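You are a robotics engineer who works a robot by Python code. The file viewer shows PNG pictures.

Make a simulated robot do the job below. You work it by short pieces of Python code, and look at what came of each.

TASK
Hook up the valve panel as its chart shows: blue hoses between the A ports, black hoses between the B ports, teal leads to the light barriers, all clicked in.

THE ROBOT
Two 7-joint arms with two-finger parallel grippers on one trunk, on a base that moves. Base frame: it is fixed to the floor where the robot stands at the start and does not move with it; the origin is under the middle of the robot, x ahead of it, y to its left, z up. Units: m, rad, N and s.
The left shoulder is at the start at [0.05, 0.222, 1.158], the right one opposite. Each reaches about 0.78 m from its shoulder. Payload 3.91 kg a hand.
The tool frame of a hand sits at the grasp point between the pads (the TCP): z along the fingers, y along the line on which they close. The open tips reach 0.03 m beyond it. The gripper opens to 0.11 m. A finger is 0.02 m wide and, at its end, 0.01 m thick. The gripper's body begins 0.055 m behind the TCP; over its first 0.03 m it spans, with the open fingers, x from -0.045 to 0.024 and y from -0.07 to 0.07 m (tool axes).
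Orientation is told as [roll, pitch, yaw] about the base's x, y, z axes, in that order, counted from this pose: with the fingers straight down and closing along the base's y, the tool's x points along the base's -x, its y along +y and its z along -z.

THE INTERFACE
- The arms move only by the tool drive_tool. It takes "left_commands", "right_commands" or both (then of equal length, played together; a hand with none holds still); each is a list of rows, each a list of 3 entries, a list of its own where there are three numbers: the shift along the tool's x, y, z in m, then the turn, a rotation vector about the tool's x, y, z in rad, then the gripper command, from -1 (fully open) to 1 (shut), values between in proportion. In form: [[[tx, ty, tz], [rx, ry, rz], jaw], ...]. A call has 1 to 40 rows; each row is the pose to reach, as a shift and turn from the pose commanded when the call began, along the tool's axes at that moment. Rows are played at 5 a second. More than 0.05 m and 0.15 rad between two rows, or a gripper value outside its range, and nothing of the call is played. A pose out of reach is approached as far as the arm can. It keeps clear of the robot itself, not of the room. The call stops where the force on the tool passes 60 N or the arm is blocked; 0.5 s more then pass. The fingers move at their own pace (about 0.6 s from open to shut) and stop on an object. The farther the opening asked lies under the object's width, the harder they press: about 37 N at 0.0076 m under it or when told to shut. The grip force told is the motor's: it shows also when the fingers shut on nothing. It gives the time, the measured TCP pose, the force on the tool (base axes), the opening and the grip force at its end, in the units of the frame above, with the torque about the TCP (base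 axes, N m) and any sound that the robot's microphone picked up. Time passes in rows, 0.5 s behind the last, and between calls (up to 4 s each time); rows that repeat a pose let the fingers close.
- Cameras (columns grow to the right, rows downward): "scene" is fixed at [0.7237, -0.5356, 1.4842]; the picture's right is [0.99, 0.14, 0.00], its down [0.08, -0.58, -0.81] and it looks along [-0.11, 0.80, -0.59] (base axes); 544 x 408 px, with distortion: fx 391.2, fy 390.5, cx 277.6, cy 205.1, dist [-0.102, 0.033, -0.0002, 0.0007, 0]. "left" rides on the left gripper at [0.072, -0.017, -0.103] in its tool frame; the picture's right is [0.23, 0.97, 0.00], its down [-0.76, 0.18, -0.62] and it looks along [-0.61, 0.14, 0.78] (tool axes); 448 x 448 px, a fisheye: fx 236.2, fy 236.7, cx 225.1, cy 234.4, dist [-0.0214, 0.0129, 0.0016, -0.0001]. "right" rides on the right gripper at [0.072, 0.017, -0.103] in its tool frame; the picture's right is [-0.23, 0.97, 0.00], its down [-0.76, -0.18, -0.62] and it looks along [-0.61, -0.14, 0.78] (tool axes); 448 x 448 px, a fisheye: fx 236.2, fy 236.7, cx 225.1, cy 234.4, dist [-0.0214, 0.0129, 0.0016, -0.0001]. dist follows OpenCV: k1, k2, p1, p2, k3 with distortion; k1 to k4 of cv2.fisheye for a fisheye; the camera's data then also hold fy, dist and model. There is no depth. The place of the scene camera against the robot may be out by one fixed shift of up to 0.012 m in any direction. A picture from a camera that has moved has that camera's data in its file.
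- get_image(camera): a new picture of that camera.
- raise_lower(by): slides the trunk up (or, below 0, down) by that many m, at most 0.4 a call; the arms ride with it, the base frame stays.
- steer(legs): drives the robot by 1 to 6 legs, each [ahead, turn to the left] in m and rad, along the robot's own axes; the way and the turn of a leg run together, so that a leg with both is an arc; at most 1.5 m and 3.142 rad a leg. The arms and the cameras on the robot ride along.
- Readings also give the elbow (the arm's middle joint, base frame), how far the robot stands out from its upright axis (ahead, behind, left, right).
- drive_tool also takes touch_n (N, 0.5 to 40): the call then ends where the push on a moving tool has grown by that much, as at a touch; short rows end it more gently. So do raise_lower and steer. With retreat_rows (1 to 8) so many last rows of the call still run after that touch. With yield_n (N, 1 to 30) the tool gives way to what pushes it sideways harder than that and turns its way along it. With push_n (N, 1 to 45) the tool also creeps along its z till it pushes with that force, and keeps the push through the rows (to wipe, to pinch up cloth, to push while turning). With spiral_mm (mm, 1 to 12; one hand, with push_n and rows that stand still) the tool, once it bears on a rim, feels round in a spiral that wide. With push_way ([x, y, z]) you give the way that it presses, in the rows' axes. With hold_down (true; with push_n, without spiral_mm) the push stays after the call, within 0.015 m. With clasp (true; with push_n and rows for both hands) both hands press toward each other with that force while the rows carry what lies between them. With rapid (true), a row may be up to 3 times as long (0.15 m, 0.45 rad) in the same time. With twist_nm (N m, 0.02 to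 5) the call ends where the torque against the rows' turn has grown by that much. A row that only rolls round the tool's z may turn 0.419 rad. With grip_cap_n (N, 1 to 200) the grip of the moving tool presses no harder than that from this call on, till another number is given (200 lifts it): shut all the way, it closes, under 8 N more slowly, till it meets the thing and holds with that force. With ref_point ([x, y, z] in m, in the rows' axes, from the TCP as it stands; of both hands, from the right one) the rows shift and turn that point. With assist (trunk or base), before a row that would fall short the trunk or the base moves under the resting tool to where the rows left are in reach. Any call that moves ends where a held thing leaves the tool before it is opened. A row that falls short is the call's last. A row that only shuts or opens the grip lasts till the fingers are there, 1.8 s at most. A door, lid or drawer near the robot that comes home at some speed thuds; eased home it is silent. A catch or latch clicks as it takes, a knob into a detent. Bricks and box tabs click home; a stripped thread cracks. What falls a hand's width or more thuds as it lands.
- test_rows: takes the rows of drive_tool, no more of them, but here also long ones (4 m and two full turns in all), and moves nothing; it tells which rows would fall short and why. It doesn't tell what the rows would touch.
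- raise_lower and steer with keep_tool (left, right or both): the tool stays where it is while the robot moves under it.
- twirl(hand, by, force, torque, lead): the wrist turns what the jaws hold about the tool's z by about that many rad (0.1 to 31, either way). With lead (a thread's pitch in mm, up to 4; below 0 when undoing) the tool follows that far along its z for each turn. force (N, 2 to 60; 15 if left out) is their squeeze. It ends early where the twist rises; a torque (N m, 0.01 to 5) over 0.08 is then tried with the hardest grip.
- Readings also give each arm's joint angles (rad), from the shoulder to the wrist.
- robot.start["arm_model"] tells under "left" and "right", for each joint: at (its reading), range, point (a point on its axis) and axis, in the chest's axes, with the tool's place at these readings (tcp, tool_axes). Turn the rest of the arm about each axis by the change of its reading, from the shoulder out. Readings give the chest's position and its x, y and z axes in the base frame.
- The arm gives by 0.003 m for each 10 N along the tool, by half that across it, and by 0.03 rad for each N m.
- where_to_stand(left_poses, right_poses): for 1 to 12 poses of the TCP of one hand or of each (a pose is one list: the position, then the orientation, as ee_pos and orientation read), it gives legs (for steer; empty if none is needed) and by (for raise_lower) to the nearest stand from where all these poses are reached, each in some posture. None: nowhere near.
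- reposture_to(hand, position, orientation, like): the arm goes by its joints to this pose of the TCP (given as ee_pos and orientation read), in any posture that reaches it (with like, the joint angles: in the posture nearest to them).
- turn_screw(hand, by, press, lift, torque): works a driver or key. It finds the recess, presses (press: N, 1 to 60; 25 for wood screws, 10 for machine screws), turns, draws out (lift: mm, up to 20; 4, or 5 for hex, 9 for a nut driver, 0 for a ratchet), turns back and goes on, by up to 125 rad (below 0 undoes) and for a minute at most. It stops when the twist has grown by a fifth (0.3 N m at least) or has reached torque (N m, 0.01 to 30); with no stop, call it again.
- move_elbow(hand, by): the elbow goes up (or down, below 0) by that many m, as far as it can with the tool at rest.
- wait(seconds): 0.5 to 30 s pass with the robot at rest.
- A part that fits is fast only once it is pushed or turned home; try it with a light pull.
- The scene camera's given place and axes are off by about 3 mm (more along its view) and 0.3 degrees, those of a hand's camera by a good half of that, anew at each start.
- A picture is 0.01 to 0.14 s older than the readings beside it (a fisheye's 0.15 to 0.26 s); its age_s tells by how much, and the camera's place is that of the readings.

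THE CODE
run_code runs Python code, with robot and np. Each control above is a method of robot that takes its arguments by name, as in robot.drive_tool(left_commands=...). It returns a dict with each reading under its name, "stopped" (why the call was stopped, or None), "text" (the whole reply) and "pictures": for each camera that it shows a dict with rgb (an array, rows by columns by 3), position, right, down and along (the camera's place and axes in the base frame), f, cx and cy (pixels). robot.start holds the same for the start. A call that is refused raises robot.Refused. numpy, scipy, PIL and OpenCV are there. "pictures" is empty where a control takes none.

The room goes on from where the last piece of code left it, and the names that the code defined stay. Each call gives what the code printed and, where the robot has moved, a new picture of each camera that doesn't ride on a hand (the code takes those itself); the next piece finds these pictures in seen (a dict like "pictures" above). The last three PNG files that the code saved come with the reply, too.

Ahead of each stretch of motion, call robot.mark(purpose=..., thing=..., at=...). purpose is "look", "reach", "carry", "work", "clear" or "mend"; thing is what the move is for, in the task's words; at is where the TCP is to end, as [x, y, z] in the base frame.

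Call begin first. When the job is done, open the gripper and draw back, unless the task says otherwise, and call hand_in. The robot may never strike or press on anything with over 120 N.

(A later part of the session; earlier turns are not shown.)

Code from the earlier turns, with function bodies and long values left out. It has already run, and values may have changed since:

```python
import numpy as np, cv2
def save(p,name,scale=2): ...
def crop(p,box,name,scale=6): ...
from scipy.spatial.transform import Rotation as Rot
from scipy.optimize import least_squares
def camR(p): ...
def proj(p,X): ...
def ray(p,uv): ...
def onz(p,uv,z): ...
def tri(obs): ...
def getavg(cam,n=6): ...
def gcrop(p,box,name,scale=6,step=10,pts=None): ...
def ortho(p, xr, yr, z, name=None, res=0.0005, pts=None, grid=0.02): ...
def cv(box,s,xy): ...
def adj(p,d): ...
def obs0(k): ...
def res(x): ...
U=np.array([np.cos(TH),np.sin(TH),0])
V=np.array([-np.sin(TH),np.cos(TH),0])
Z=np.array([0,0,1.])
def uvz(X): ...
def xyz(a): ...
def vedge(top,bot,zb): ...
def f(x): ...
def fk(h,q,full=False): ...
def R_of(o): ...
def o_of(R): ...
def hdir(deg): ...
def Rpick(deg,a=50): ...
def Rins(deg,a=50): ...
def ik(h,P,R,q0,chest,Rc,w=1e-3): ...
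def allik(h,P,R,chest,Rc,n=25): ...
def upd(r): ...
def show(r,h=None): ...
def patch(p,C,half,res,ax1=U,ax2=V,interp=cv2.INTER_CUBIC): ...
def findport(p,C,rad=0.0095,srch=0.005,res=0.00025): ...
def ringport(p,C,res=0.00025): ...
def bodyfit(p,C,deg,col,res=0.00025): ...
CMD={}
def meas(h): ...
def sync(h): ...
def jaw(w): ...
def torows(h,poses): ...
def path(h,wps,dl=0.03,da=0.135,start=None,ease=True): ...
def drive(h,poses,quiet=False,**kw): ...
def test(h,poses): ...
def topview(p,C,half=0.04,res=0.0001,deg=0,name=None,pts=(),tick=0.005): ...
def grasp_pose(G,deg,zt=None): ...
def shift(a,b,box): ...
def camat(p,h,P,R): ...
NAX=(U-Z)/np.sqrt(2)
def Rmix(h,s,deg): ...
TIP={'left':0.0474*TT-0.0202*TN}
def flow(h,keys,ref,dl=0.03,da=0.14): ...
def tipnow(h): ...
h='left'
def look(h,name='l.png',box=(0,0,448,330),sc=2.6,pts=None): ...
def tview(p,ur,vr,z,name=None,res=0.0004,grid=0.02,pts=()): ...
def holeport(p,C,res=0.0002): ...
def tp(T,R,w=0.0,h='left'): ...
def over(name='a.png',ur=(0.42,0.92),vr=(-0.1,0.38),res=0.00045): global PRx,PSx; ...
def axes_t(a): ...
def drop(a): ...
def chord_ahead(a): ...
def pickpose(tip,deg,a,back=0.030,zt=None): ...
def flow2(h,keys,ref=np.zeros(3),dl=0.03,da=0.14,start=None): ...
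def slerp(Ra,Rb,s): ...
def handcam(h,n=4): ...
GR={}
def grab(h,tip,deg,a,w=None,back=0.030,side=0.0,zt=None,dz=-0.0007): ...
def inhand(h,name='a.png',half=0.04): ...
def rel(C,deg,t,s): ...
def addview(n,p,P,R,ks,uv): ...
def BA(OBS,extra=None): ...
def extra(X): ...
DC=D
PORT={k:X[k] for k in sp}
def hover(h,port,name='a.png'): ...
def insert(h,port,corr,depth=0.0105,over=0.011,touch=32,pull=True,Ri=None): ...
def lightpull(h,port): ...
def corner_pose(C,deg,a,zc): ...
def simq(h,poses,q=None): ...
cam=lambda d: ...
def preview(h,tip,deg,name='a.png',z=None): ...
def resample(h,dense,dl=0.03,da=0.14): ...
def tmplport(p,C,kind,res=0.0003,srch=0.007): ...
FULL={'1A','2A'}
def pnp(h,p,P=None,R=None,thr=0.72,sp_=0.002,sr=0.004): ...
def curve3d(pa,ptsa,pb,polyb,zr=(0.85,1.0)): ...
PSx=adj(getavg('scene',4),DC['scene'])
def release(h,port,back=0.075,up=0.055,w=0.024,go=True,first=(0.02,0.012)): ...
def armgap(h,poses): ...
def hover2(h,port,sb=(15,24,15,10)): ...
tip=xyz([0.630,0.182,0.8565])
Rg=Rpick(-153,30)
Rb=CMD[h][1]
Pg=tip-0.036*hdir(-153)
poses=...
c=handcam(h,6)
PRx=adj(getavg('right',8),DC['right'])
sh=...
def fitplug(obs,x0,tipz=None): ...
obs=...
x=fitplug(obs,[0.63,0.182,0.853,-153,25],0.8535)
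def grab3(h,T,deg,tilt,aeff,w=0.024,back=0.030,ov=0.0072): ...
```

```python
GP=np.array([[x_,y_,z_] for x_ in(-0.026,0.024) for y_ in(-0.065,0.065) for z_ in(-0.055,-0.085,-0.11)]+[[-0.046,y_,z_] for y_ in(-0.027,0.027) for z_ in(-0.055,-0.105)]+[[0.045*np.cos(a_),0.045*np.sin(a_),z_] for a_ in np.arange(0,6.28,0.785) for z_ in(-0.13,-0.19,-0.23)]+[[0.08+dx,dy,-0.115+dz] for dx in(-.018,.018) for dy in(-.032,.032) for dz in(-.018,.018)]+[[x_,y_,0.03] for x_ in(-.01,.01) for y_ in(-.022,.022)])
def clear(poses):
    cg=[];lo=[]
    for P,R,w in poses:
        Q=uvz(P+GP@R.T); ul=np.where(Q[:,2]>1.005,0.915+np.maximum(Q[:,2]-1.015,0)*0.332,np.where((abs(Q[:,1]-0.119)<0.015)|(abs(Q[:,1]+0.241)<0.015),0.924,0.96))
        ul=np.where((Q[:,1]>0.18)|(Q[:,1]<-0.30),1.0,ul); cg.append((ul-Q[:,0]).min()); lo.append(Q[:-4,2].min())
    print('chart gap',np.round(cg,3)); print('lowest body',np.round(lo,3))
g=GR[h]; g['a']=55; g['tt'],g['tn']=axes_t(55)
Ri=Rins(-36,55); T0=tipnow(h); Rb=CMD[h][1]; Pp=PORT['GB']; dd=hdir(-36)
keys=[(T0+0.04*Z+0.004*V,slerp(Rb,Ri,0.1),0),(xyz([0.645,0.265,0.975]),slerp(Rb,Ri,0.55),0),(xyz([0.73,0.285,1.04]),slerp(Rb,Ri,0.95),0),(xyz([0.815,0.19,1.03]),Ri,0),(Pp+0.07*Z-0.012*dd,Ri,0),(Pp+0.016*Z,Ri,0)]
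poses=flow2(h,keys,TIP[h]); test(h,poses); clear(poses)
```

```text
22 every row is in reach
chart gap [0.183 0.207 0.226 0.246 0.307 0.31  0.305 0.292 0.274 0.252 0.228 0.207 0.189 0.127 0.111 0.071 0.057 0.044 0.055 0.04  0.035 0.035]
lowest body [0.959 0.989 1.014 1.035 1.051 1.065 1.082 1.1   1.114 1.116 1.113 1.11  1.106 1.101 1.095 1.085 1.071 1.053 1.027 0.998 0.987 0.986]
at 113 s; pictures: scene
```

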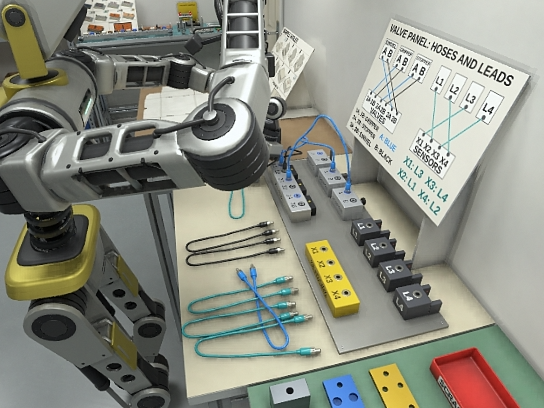

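```python
robot.mark(purpose='carry',thing='black hose plug to GRIPPER B',at=list(poses[-1][0]))
k=[i for i,p in enumerate(poses) if uvz(p[0]+p[1]@TIP[h])[0]>0.80][0]; print(k,len(poses))
r=drive(h,poses[:k+1]); rest=poses[k+1:]
over(ur=(0.62,1.0),vr=(0.0,0.48)); c=handcam(h,4); gcrop(c,(0,0,448,330),'l.png',2.6,20); gcrop(PSx,(250,90,370,210),'b.png',8)
```

```text
13 22
t 116.7 stopped None
left uvz [0.7934 0.2087 1.0742] F [ 0.1 -0.1 -0.2] T [-0.02 -0.02 -0.02] w 0.0121 gf 36.9 q [ 1.53  0.87 -1.47  1.42  1.6  -1.04 -0.1 ] elb [0.45 0.4  1.21]
  err mm [-1.2 -0.3 -3.5] rot [-0.002  0.003 -0.001] rows 14
  >> ["left joints allow a turn about the tool's z of: [2.793, -2.967]"]
at 117 s; pictures: scene, a.png, l.png, b.png
```

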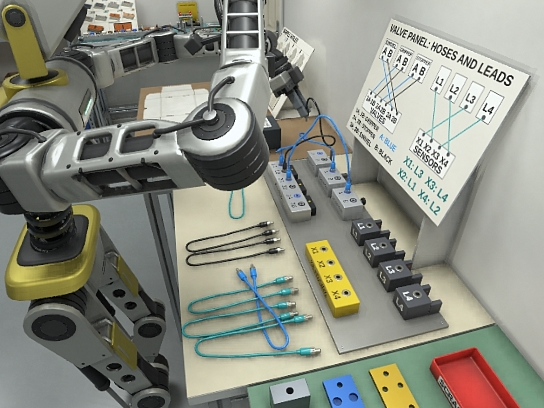

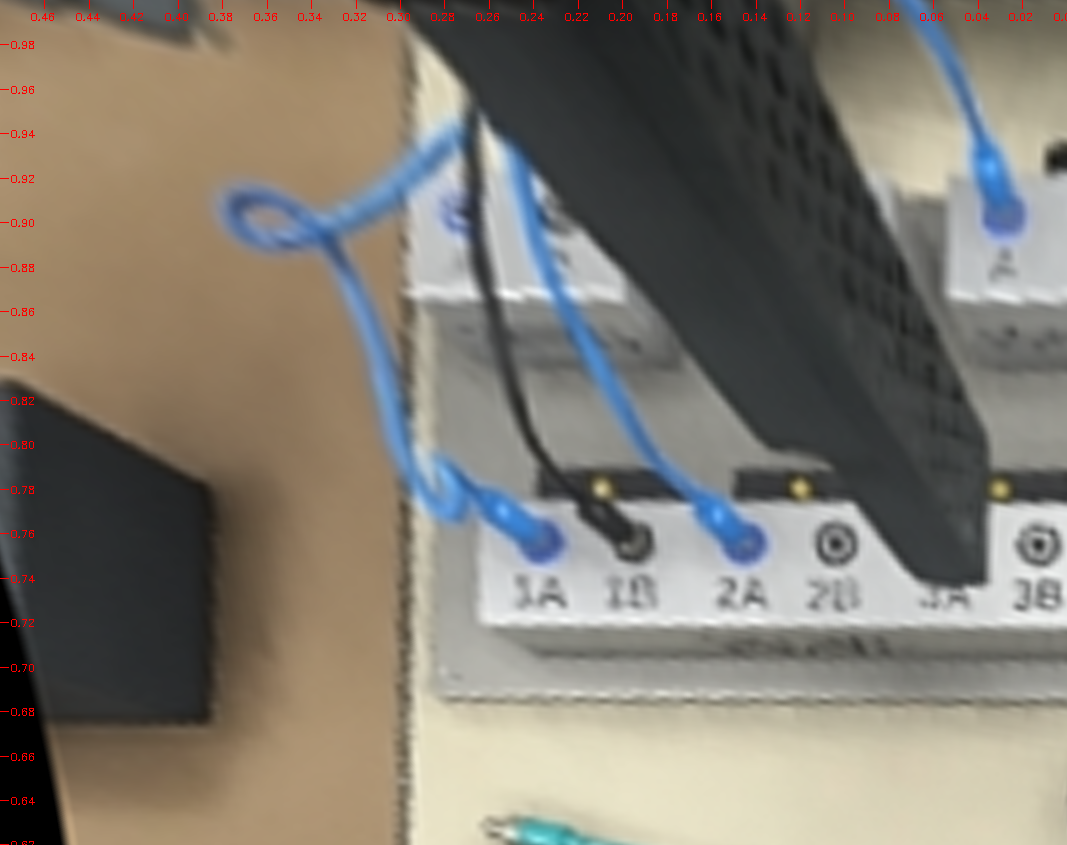

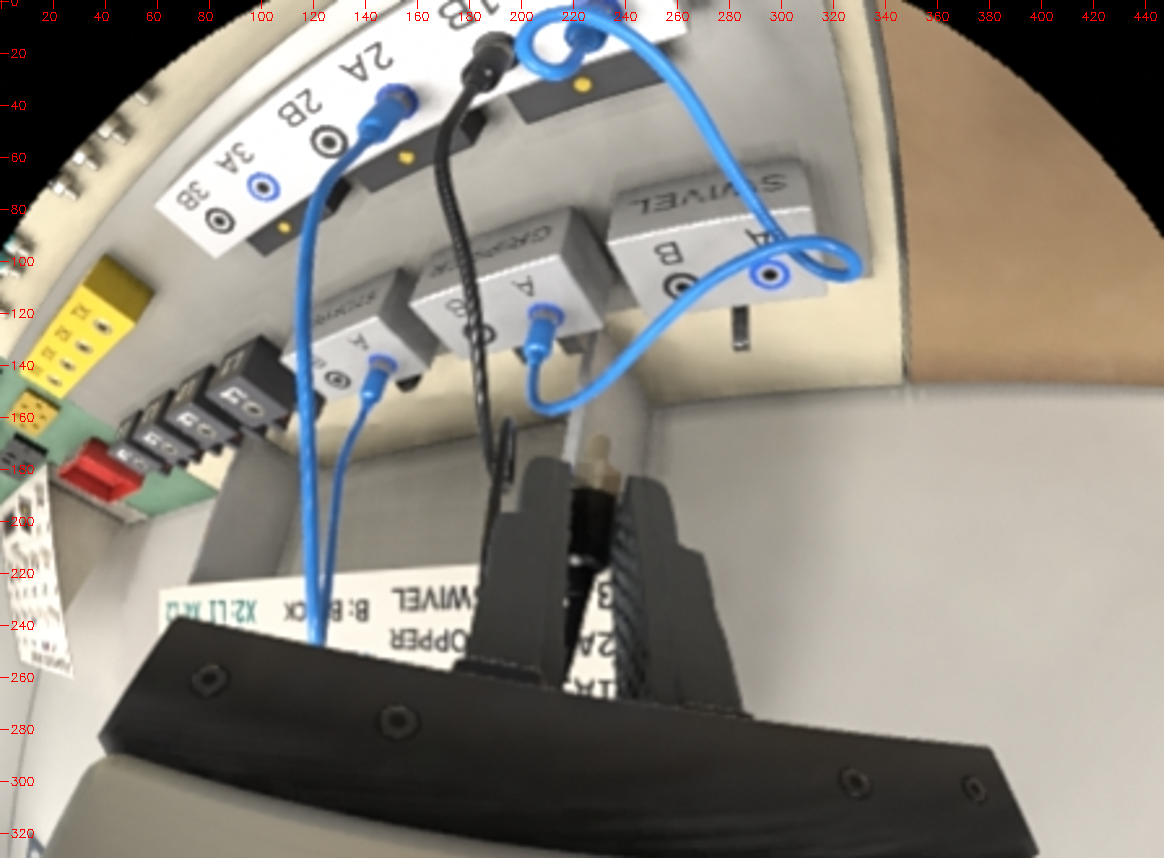

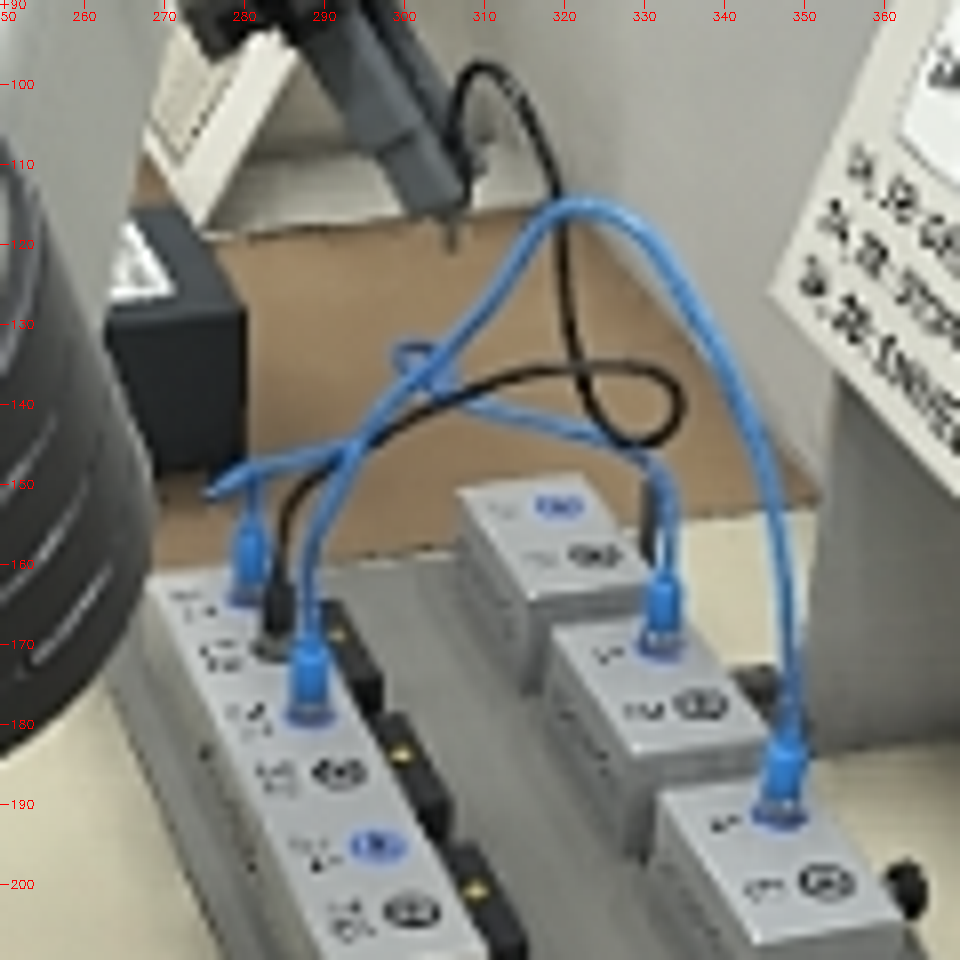

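```python
r=drive(h,rest)
e,cc_=hover2(h,'GB'); PSx=adj(getavg('scene',3),DC['scene']); gcrop(PSx,(270,100,380,210),'b.png',8)
```

```text
t 118.6 stopped None
left uvz [0.8544 0.0968 0.9611] F [-0.1  0.7 -0.2] T [-0.01  0.    0.02] w 0.0121 gf 37.5 q [ 1.35  0.44 -1.51  1.01  1.47 -0.83 -0.08] elb [0.52 0.3  1.16]
  err mm [ 1.7  0.4 -1.4] rot [-0.004  0.005  0.003] rows 8
  >> ["left joints allow a turn about the tool's z of: [2.793, -3.142]"]
pnp [('WB', 0.94), ('GB', 0.95)] vs cmd mm [ 0.2 -0.4 -3.1] mrad [-3.5  0.6  2.4] res [0.07 0.06] sd [0.4 0.4 0.3]
tip-port [ 0.1 -0.6 13. ]
at 119 s; pictures: scene, l.png, a.png, b.png
```

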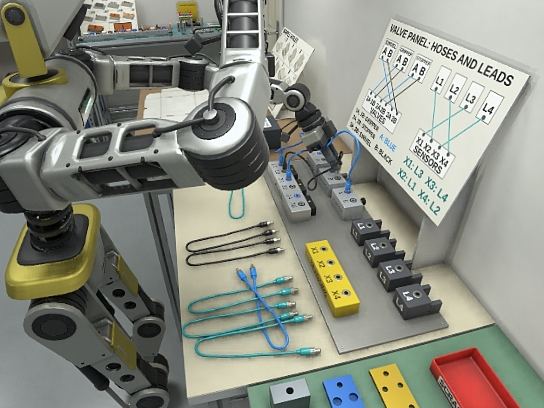

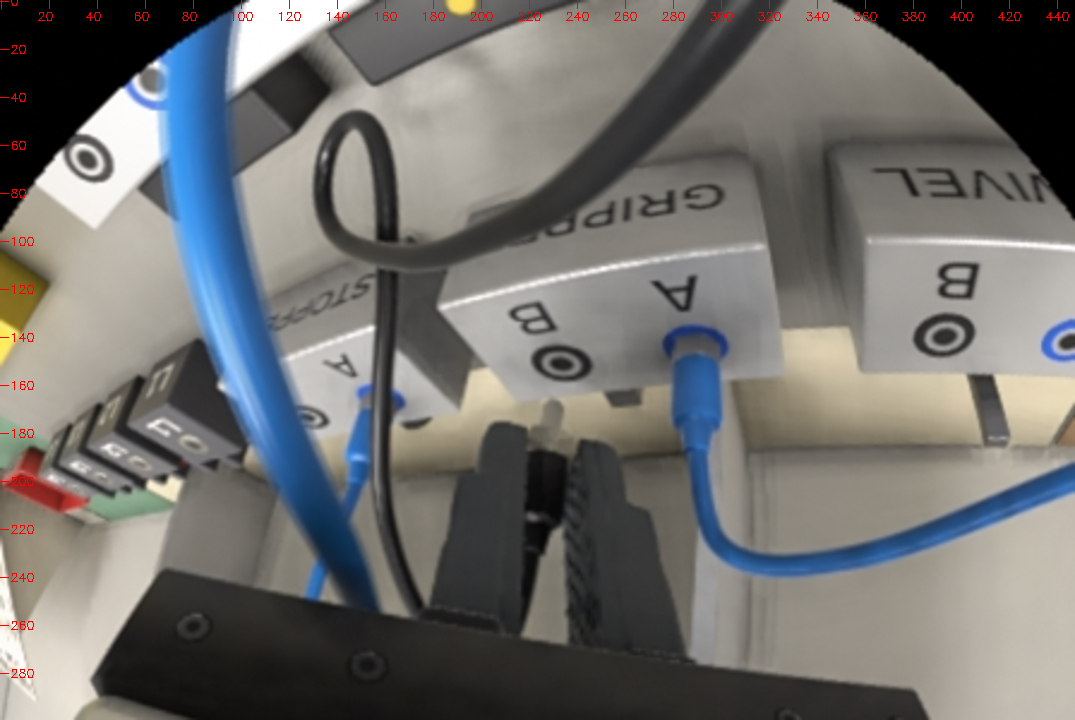

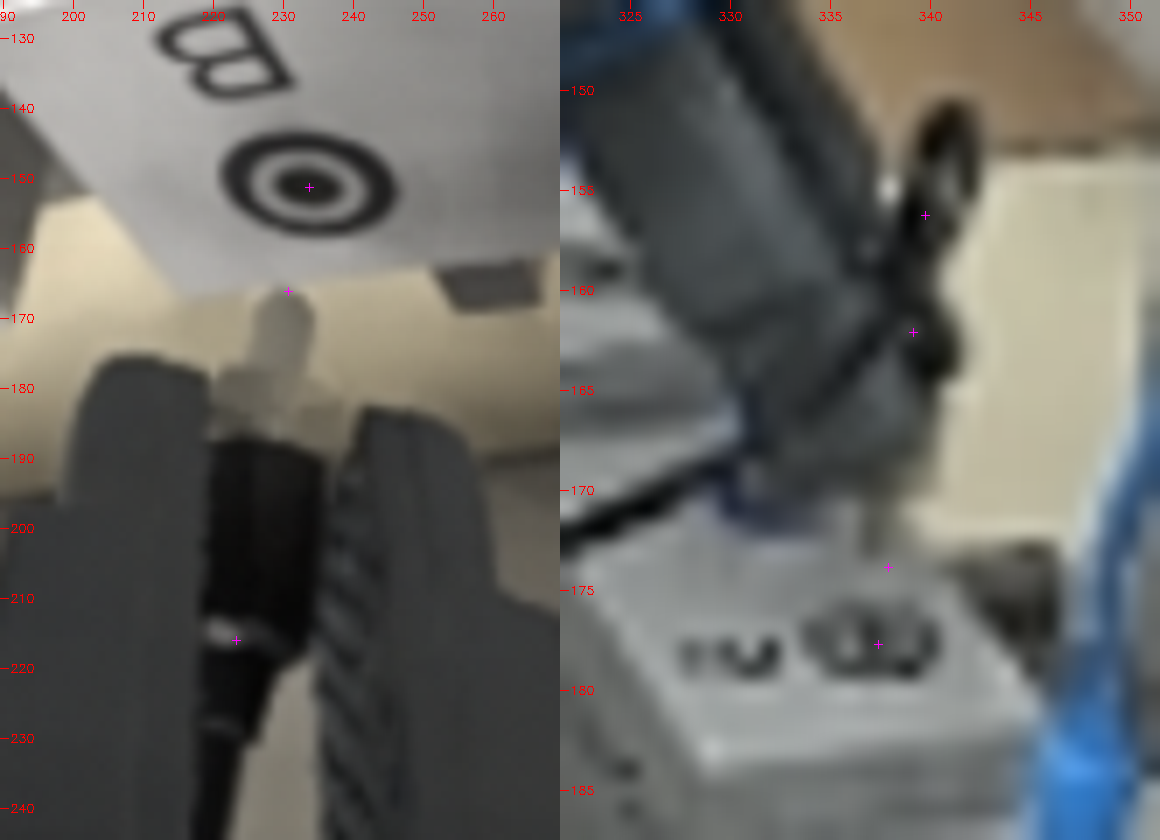

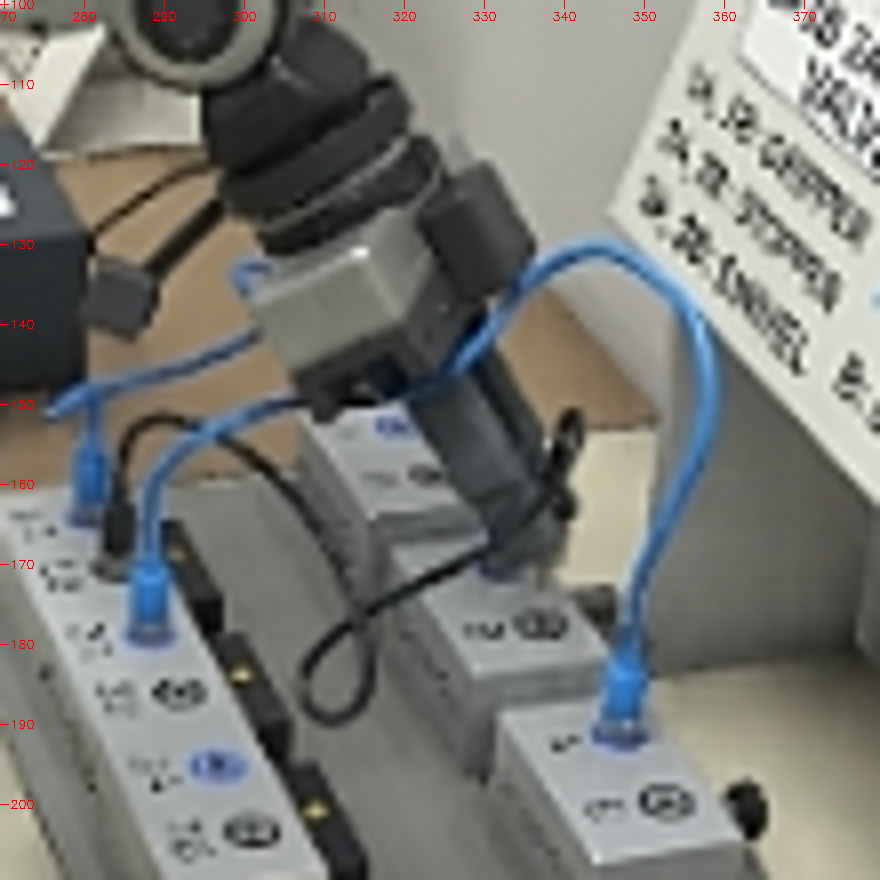

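```python
ok=insert(h,'GB',0.0003*U+0.0006*V,touch=26,over=0.009); print(ok)
gcrop(getavg(h,4),(170,100,300,250),'a.png',6,10)
if ok:
    FULL.add('GB'); r=release(h,'GB',back=0.10,up=0.115,first=(0.015,0.022),w=0.021)
    over('b.png',ur=(0.42,0.95)); c=handcam(h,4); gcrop(c,(0,0,448,330),'l.png',2.6,20)
```

```text
t 122.1 stopped None
left uvz [0.8543 0.0965 0.9352] F [-2.9 -0.  14.7] T [-0.07 -0.05 -0.04] w 0.012 gf 37.1 q [ 1.29  0.43 -1.5   0.96  1.46 -0.77 -0.12] elb [0.51 0.29 1.15]
  err mm [ 1.2 -0.5  8.2] rot [-0.01  -0.01   0.004] rows 12
  >> ["left joints allow a turn about the tool's z of: [2.793, -3.142]", 'heard: snap']
PRESS tip-port [  2.   -0.3 -11. ] snap True
t 123.0 stopped None
left uvz [0.8543 0.0954 0.9359] F [ 1.4 -1.3 -3.3] T [-0.08 -0.01 -0.03] w 0.012 gf 37.0 q [ 1.3   0.42 -1.5   0.96  1.46 -0.79 -0.12] elb [0.51 0.29 1.15]
  err mm [ 0.6 -1.3 -4.3] rot [-0.002  0.008  0.002] rows 4
  >> ["left joints allow a turn about the tool's z of: [2.793, -3.142]"]
PULL F -3.3 rise mm 0.7 tip-port [  1.2  -1.1 -10.7]
True
t 125.4 stopped None
left uvz [0.7727 0.1575 1.0491] F [ 0.1 -0.7  0.8] T [0.04 0.03 0.  ] w 0.0213 gf 0.0 q [ 1.48  0.85 -1.5   1.58  1.45 -0.96  0.12] elb [0.45 0.4  1.2 ]
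  err mm [-0.1  2.  -1.5] rot [-0.003 -0.002  0.004] rows 10
  >> ["left joints allow a turn about the tool's z of: [3.142, -2.793]"]
at 125 s; pictures: scene, a.png, b.png, l.png
```

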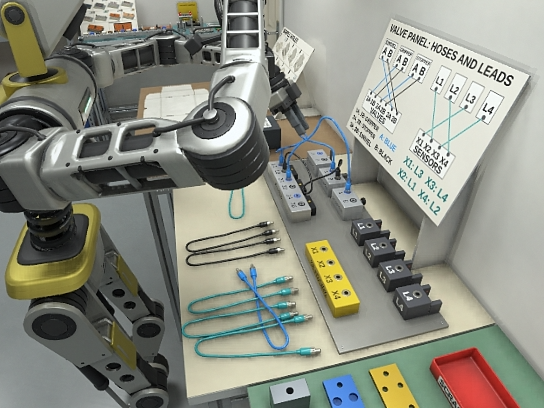

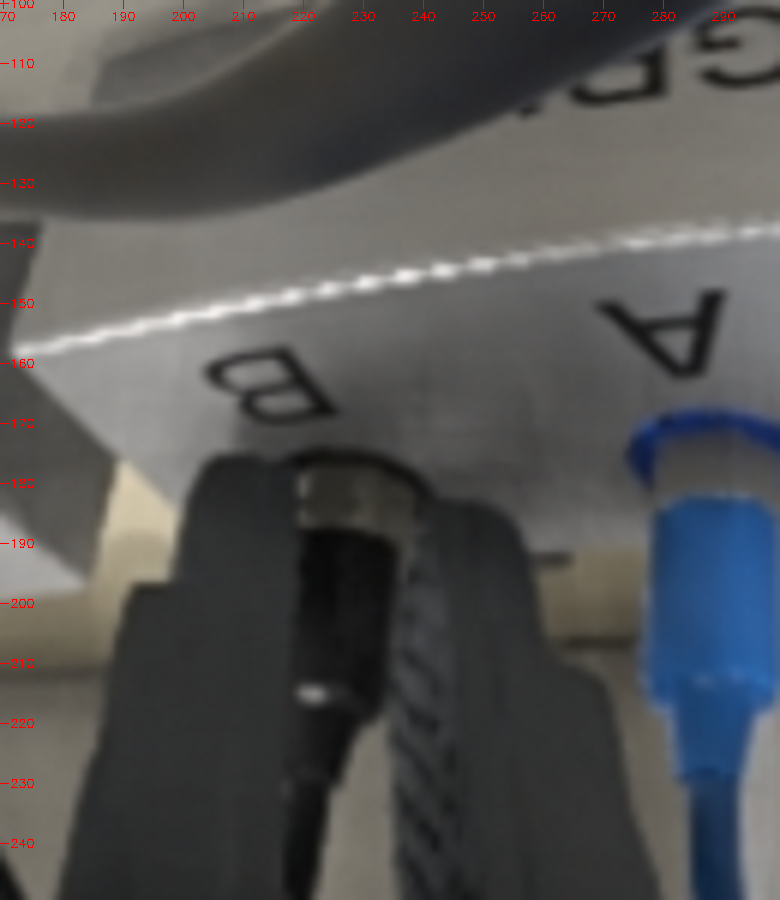

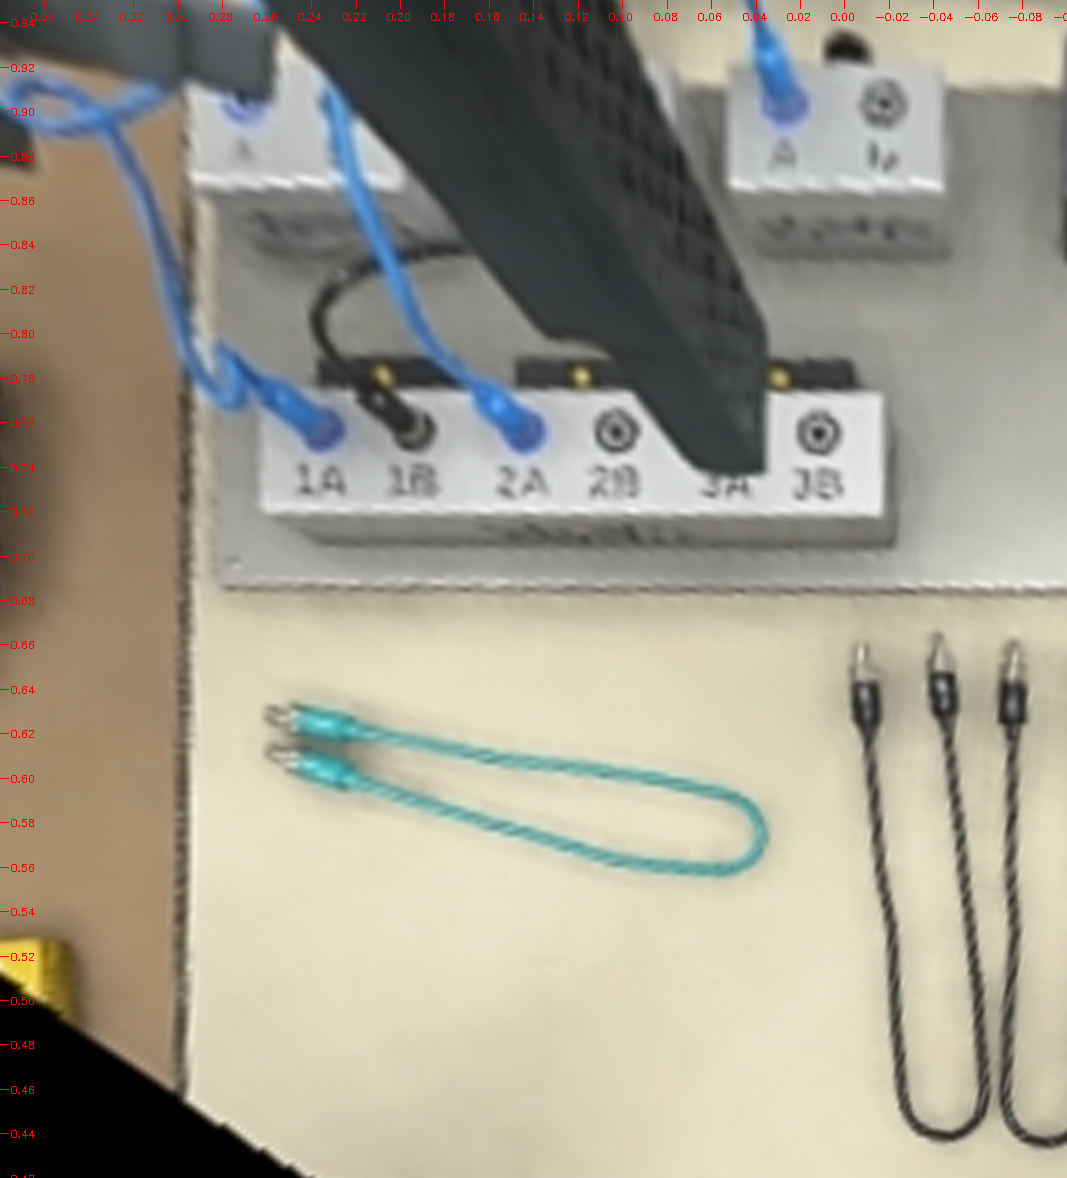

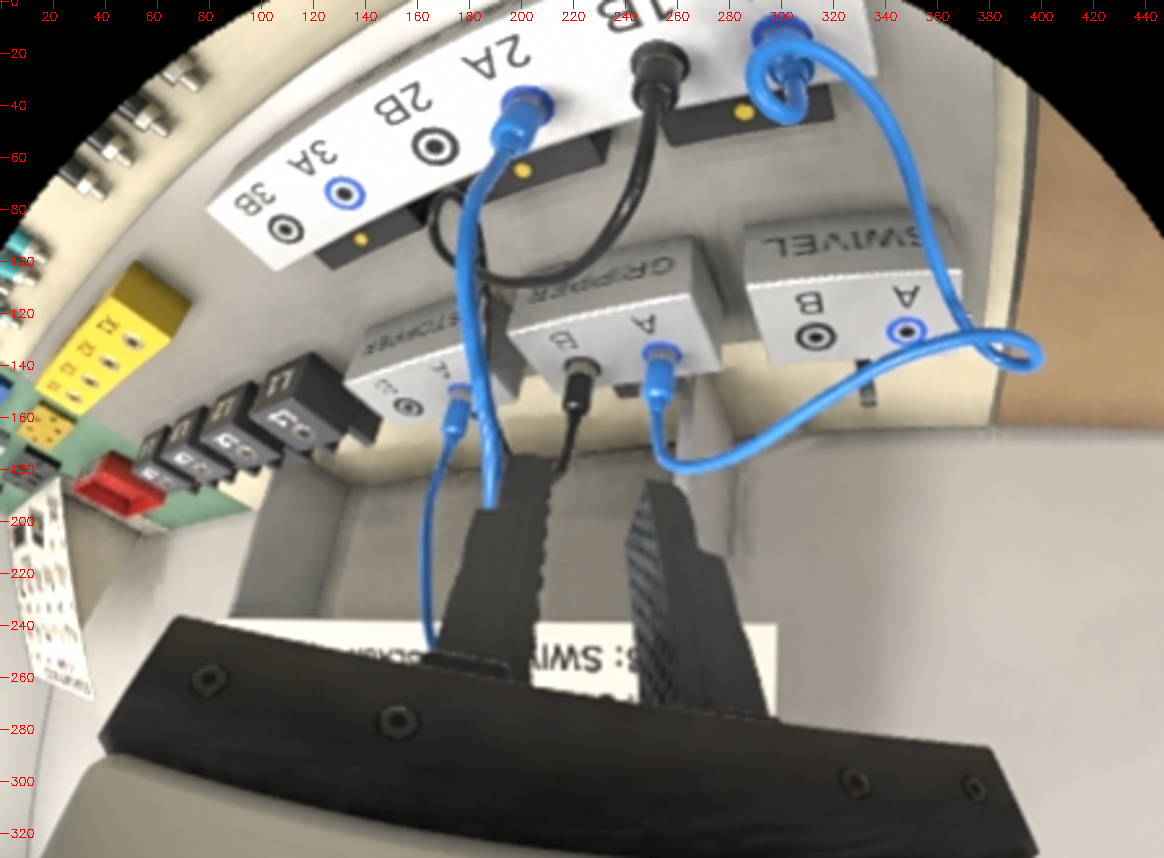

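```python
def Rmix(h,s,deg,a=50):
    return Rot.from_rotvec(Z*np.radians(deg)).as_matrix()@Rot.from_rotvec(NAX*np.pi*s*(-1 if h=='left' else 1)).as_matrix()@Rpick(0,a)
tip=xyz([0.6635,-0.0065,0.8565]); Pg,Rg=pickpose(tip,4,48,0.031); Rb=CMD[h][1]
robot.mark(purpose='reach',thing='black hose plug',at=list(Pg))
poses=flow2(h,[(xyz([0.67,0.13,1.03]),Rmix(h,0.68,-22),0.022),(xyz([0.615,0.04,0.965]),Rmix(h,0.25,-5),0.022),(Pg+0.045*Z-0.003*U,Rg,0.022),(Pg+0.022*Z,Rg,0.022)]); test(h,poses); simq(h,poses)
if armgap(h,poses)>0.02:
    r=drive(h,poses); c=preview(h,tip,4)
```

```text
22 every row is in reach
0 [ 1.5   0.89 -1.53  1.7   1.35 -0.97  0.11] 0.0 [0.44 0.41 1.21]
4 [ 1.5   1.   -1.63  2.11  0.91 -1.03  0.08] 0.0 [0.42 0.43 1.21]
8 [ 1.51  0.86 -1.78  2.24  0.63 -1.22 -0.11] 0.0 [0.45 0.4  1.21]
12 [ 1.52  0.59 -1.97  2.24  0.45 -1.43 -0.32] 0.0 [0.5  0.34 1.2 ]
16 [ 1.55  0.3  -2.11  2.12  0.48 -1.51 -0.62] 0.0 [0.53 0.26 1.21]
20 [ 1.52  0.12 -2.23  1.94  0.49 -1.45 -0.86] 0.0 [0.54 0.21 1.19]
21 [ 1.52  0.12 -2.24  1.93  0.49 -1.45 -0.86] 0.0 [0.54 0.21 1.19]
gap to other arm [0.2  0.19 0.18 0.18 0.17 0.16 0.15 0.14 0.13 0.13 0.12 0.12 0.12 0.12 0.12 0.12 0.1  0.09 0.09 0.1  0.11 0.12]
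t 130.0 stopped None
left uvz [ 0.6179 -0.0117  0.8984] F [ 0.  -0.8 -0.6] T [ 0.01 -0.04  0.02] w 0.0213 gf 0.1 q [ 1.5   0.11 -2.24  1.92  0.48 -1.45 -0.86] elb [0.54 0.2  1.19]
  err mm [ 0.2 -2.  -0.9] rot [-0.    -0.004 -0.001] rows 22
  >> ["left joints allow a turn about the tool's z of: [2.443, -5.236]"]
hand-cmd [-0.2 -0.8 -1.1]
at 130 s; pictures: scene, a.png
```

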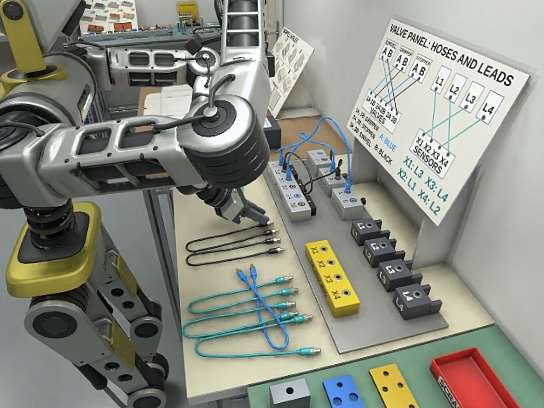

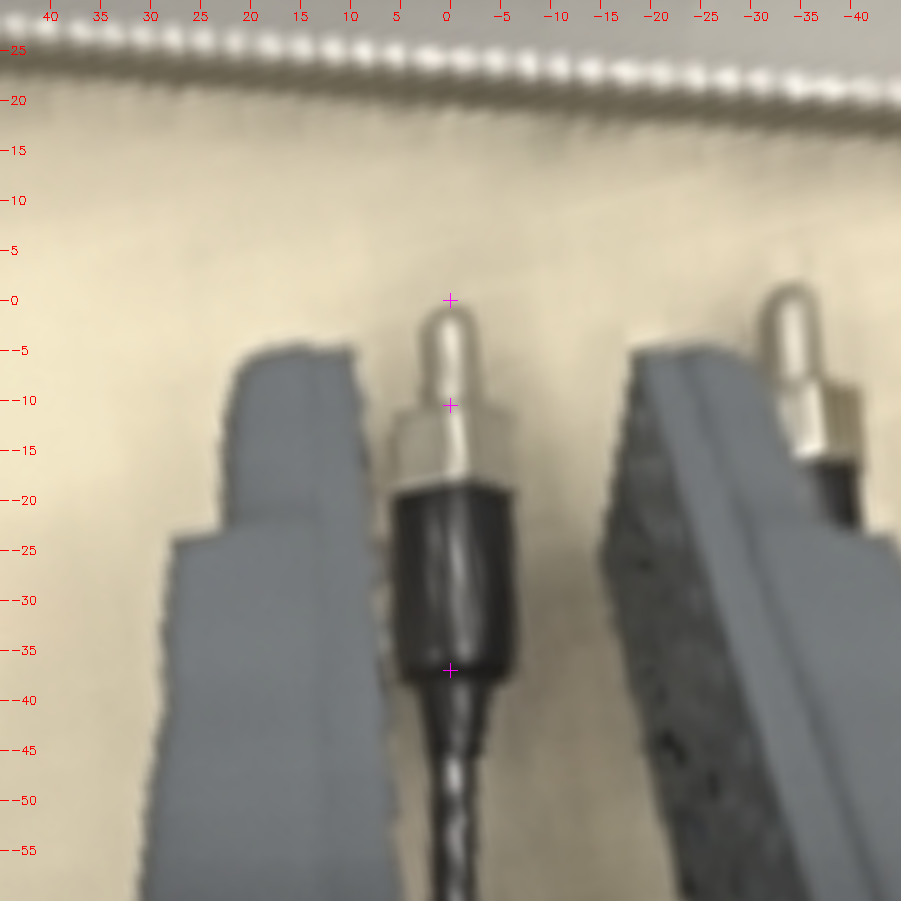

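```python
r=grab(h,rel(tip,4,-0.5,0.5),4.5,48,back=0.0305,dz=-0.0002); p=inhand(h,'c.png')
if r and 0.0105<r[h+'_width']<0.0145:
    a=48; T0=tipnow(h); Pp=PORT['2B']; Ri=Rins(0,a)
    keys=[(T0+0.03*Z,Rmix(h,0.04,4,a),0),(xyz([0.672,0.04,0.925]),Rmix(h,0.45,2,a),0),(xyz([0.715,0.08,0.935]),Rmix(h,0.85,0,a),0),(Pp+0.028*Z-0.002*U,Ri,0),(Pp+0.015*Z,Ri,0)]
    poses=flow2(h,keys,TIP[h]); test(h,poses); clear(poses)
    if armgap(h,poses)>0.02:
        robot.mark(purpose='carry',thing='black hose plug to port 2B',at=list(poses[-1][0]))
        r=drive(h,poses); e,cc_=hover2(h,'2B'); over('b.png',ur=(0.42,0.9),vr=(-0.22,0.26))
```

```text
t 130.9 stopped None
left uvz [ 0.6189 -0.0101  0.877 ] F [0.4 0.2 3.1] T [ 0.02 -0.03  0.06] w 0.0213 gf 0.0 q [ 1.45  0.1  -2.27  1.86  0.44 -1.44 -0.84] elb [0.54 0.2  1.18]
  err mm [ 1.2 -0.5 -0.1] rot [-0.    -0.007  0.   ] rows 4
  >> ["left joints allow a turn about the tool's z of: [2.443, -5.236]"]
t 131.5 stopped None
left uvz [ 0.6186 -0.0105  0.8771] F [-1.1 -0.1  5.1] T [ 0.   -0.04 -0.03] w 0.0124 gf 37.3 q [ 1.45  0.1  -2.27  1.86  0.44 -1.43 -0.84] elb [0.54 0.2  1.18]
  err mm [ 0.9 -0.9 -0. ] rot [ 0.002 -0.002  0.001] rows 1
  >> ["left joints allow a turn about the tool's z of: [2.443, -5.236]"]
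25 every row is in reach
chart gap [0.31  0.308 0.305 0.303 0.29  0.288 0.285 0.283 0.281 0.28  0.276 0.271 0.265 0.259 0.254 0.249 0.244 0.24  0.236 0.23  0.204 0.185 0.181 0.179 0.179]
lowest body [0.906 0.914 0.921 0.927 0.929 0.931 0.933 0.936 0.939 0.943 0.949 0.955 0.957 0.96  0.963 0.967 0.972 0.977 0.982 0.982 0.98  0.977 0.972 0.961 0.96 ]
gap to other arm [0.11 0.11 0.11 0.11 0.11 0.1  0.1  0.09 0.09 0.09 0.08 0.08 0.08 0.07 0.07 0.07 0.07 0.08 0.08 0.08 0.09 0.1  0.1  0.11 0.11]
t 136.9 stopped None
left uvz [0.718  0.0874 0.9524] F [ 0.  -0.4 -0.7] T [0.01 0.01 0.02] w 0.0123 gf 37.0 q [ 0.93  0.61 -1.23  1.86  0.39 -1.34  1.18] elb [0.45 0.34 1.08]
  err mm [ 0.8 -0.1 -0.8] rot [-0.001  0.001 -0.004] rows 25
  >> ["left joints allow a turn about the tool's z of: [5.061, -2.793]"]
pnp [('2B', 0.94), ('3A', 0.94), ('3B', 0.92)] vs cmd mm [-0.1  0.1 -1.8] mrad [-0.1  0.2 -0.1] res [0.03 0.07 0.05] sd [0.5 0.3 0.3]
tip-port [-0.2  0.  13.2]
at 137 s; pictures: scene, l.png, a.png, b.png
```

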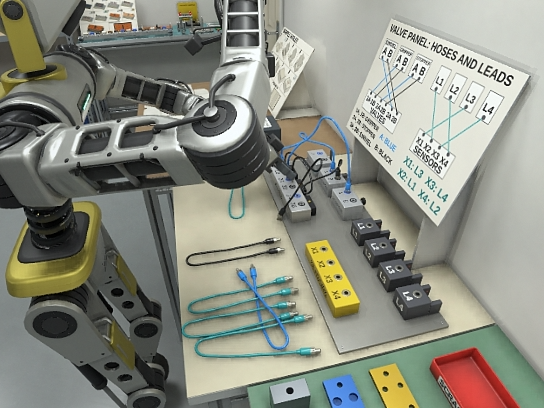

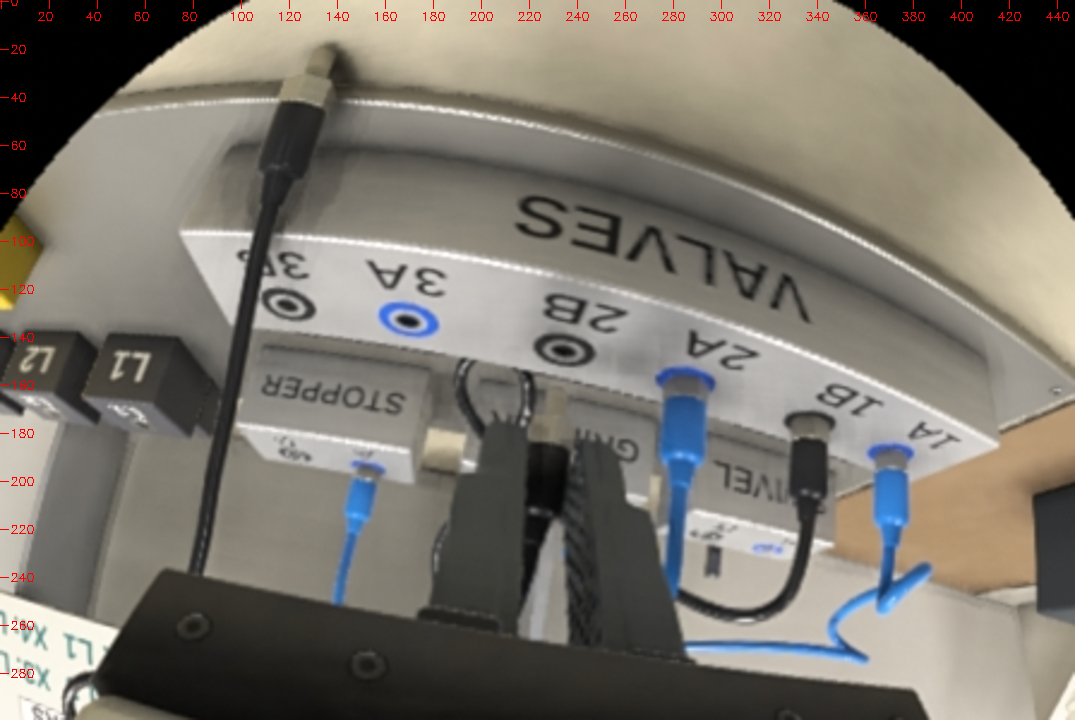

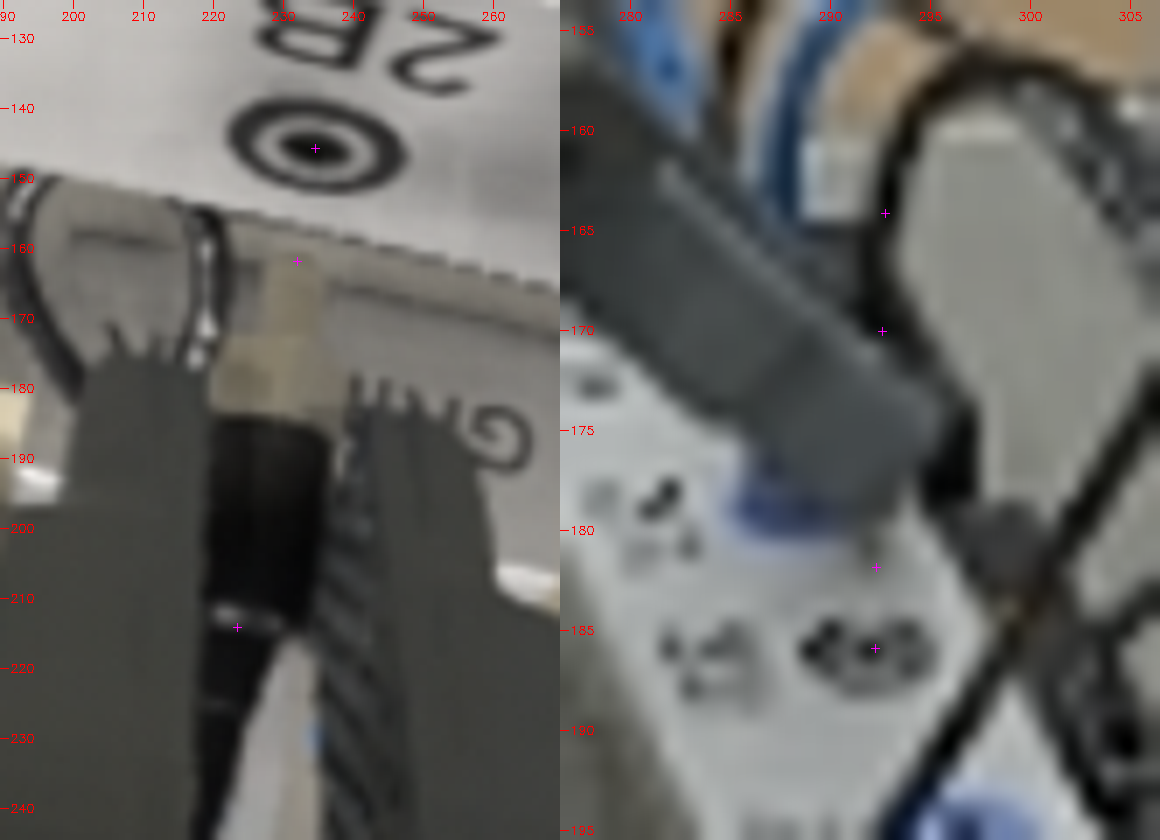

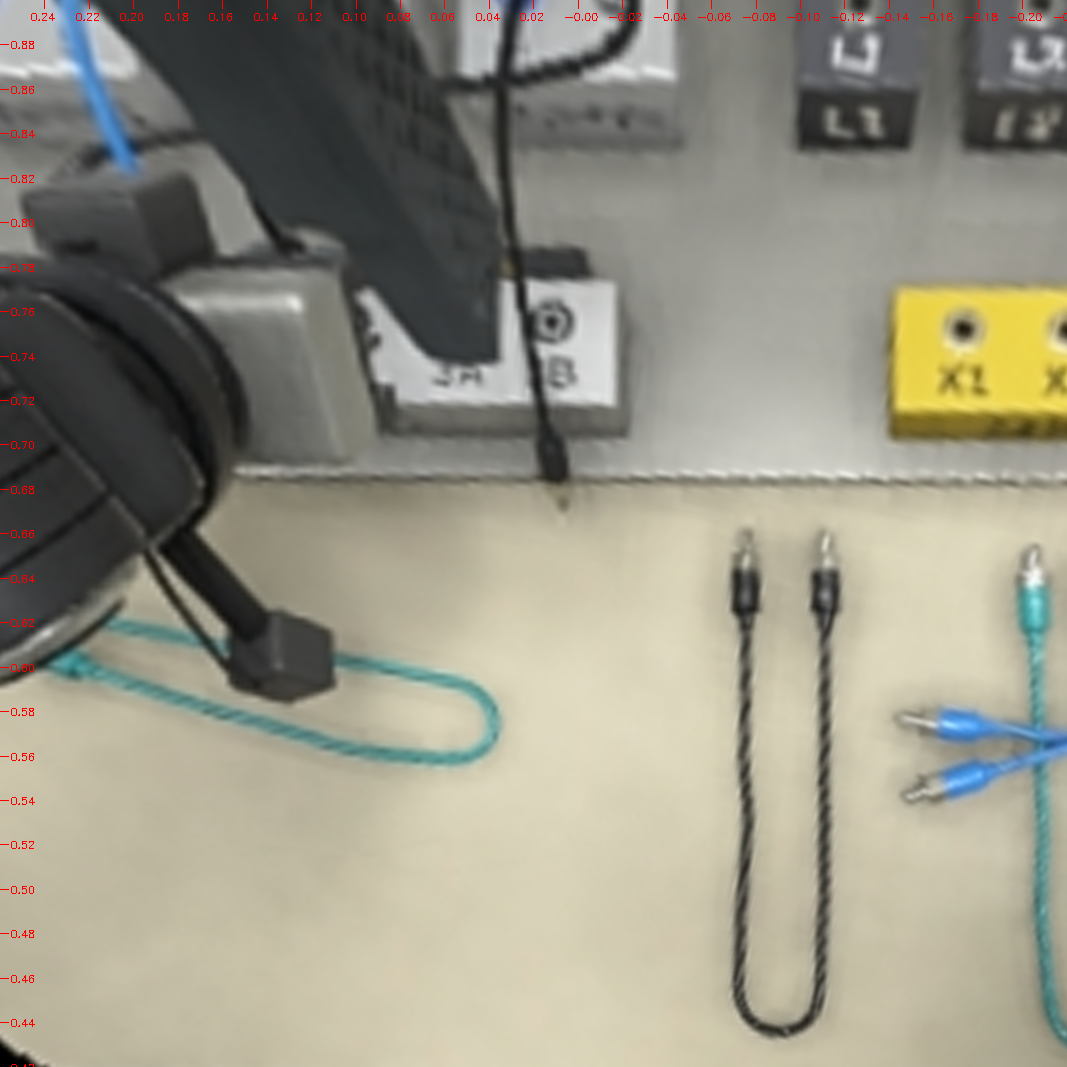

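```python
h='left'
ok=insert(h,'2B',0.0005*U,touch=26,over=0.009)
print(ok)
if ok:
    FULL.add('2B')
import inspect
```

```text
t 139.7 stopped None
left uvz [0.7173 0.0872 0.9277] F [-4.4  3.1 18.6] T [ 0.12 -0.13  0.07] w 0.0123 gf 37.0 q [ 0.88  0.6  -1.25  1.81  0.31 -1.28  1.2 ] elb [0.45 0.34 1.07]
  err mm [-0.4 -0.2  9. ] rot [-0.    -0.018 -0.003] rows 12
  >> ["left joints allow a turn about the tool's z of: [5.236, -2.618]", 'heard: snap']
PRESS tip-port [  0.9  -0.3 -10.1] snap True
t 140.8 stopped None
left uvz [0.7185 0.0875 0.9283] F [ 1.3 -1.1 -8.3] T [-0.05  0.09  0.  ] w 0.0123 gf 36.7 q [ 0.89  0.6  -1.24  1.81  0.35 -1.29  1.18] elb [0.45 0.34 1.07]
  err mm [ 1.   0.2 -4.4] rot [-0.001  0.009 -0.007] rows 4
  >> ["left joints allow a turn about the tool's z of: [5.061, -2.618]"]
PULL F -8.3 rise mm 0.6 tip-port [  0.9  -0.2 -10.1]
True
at 141 s; pictures: scene
```

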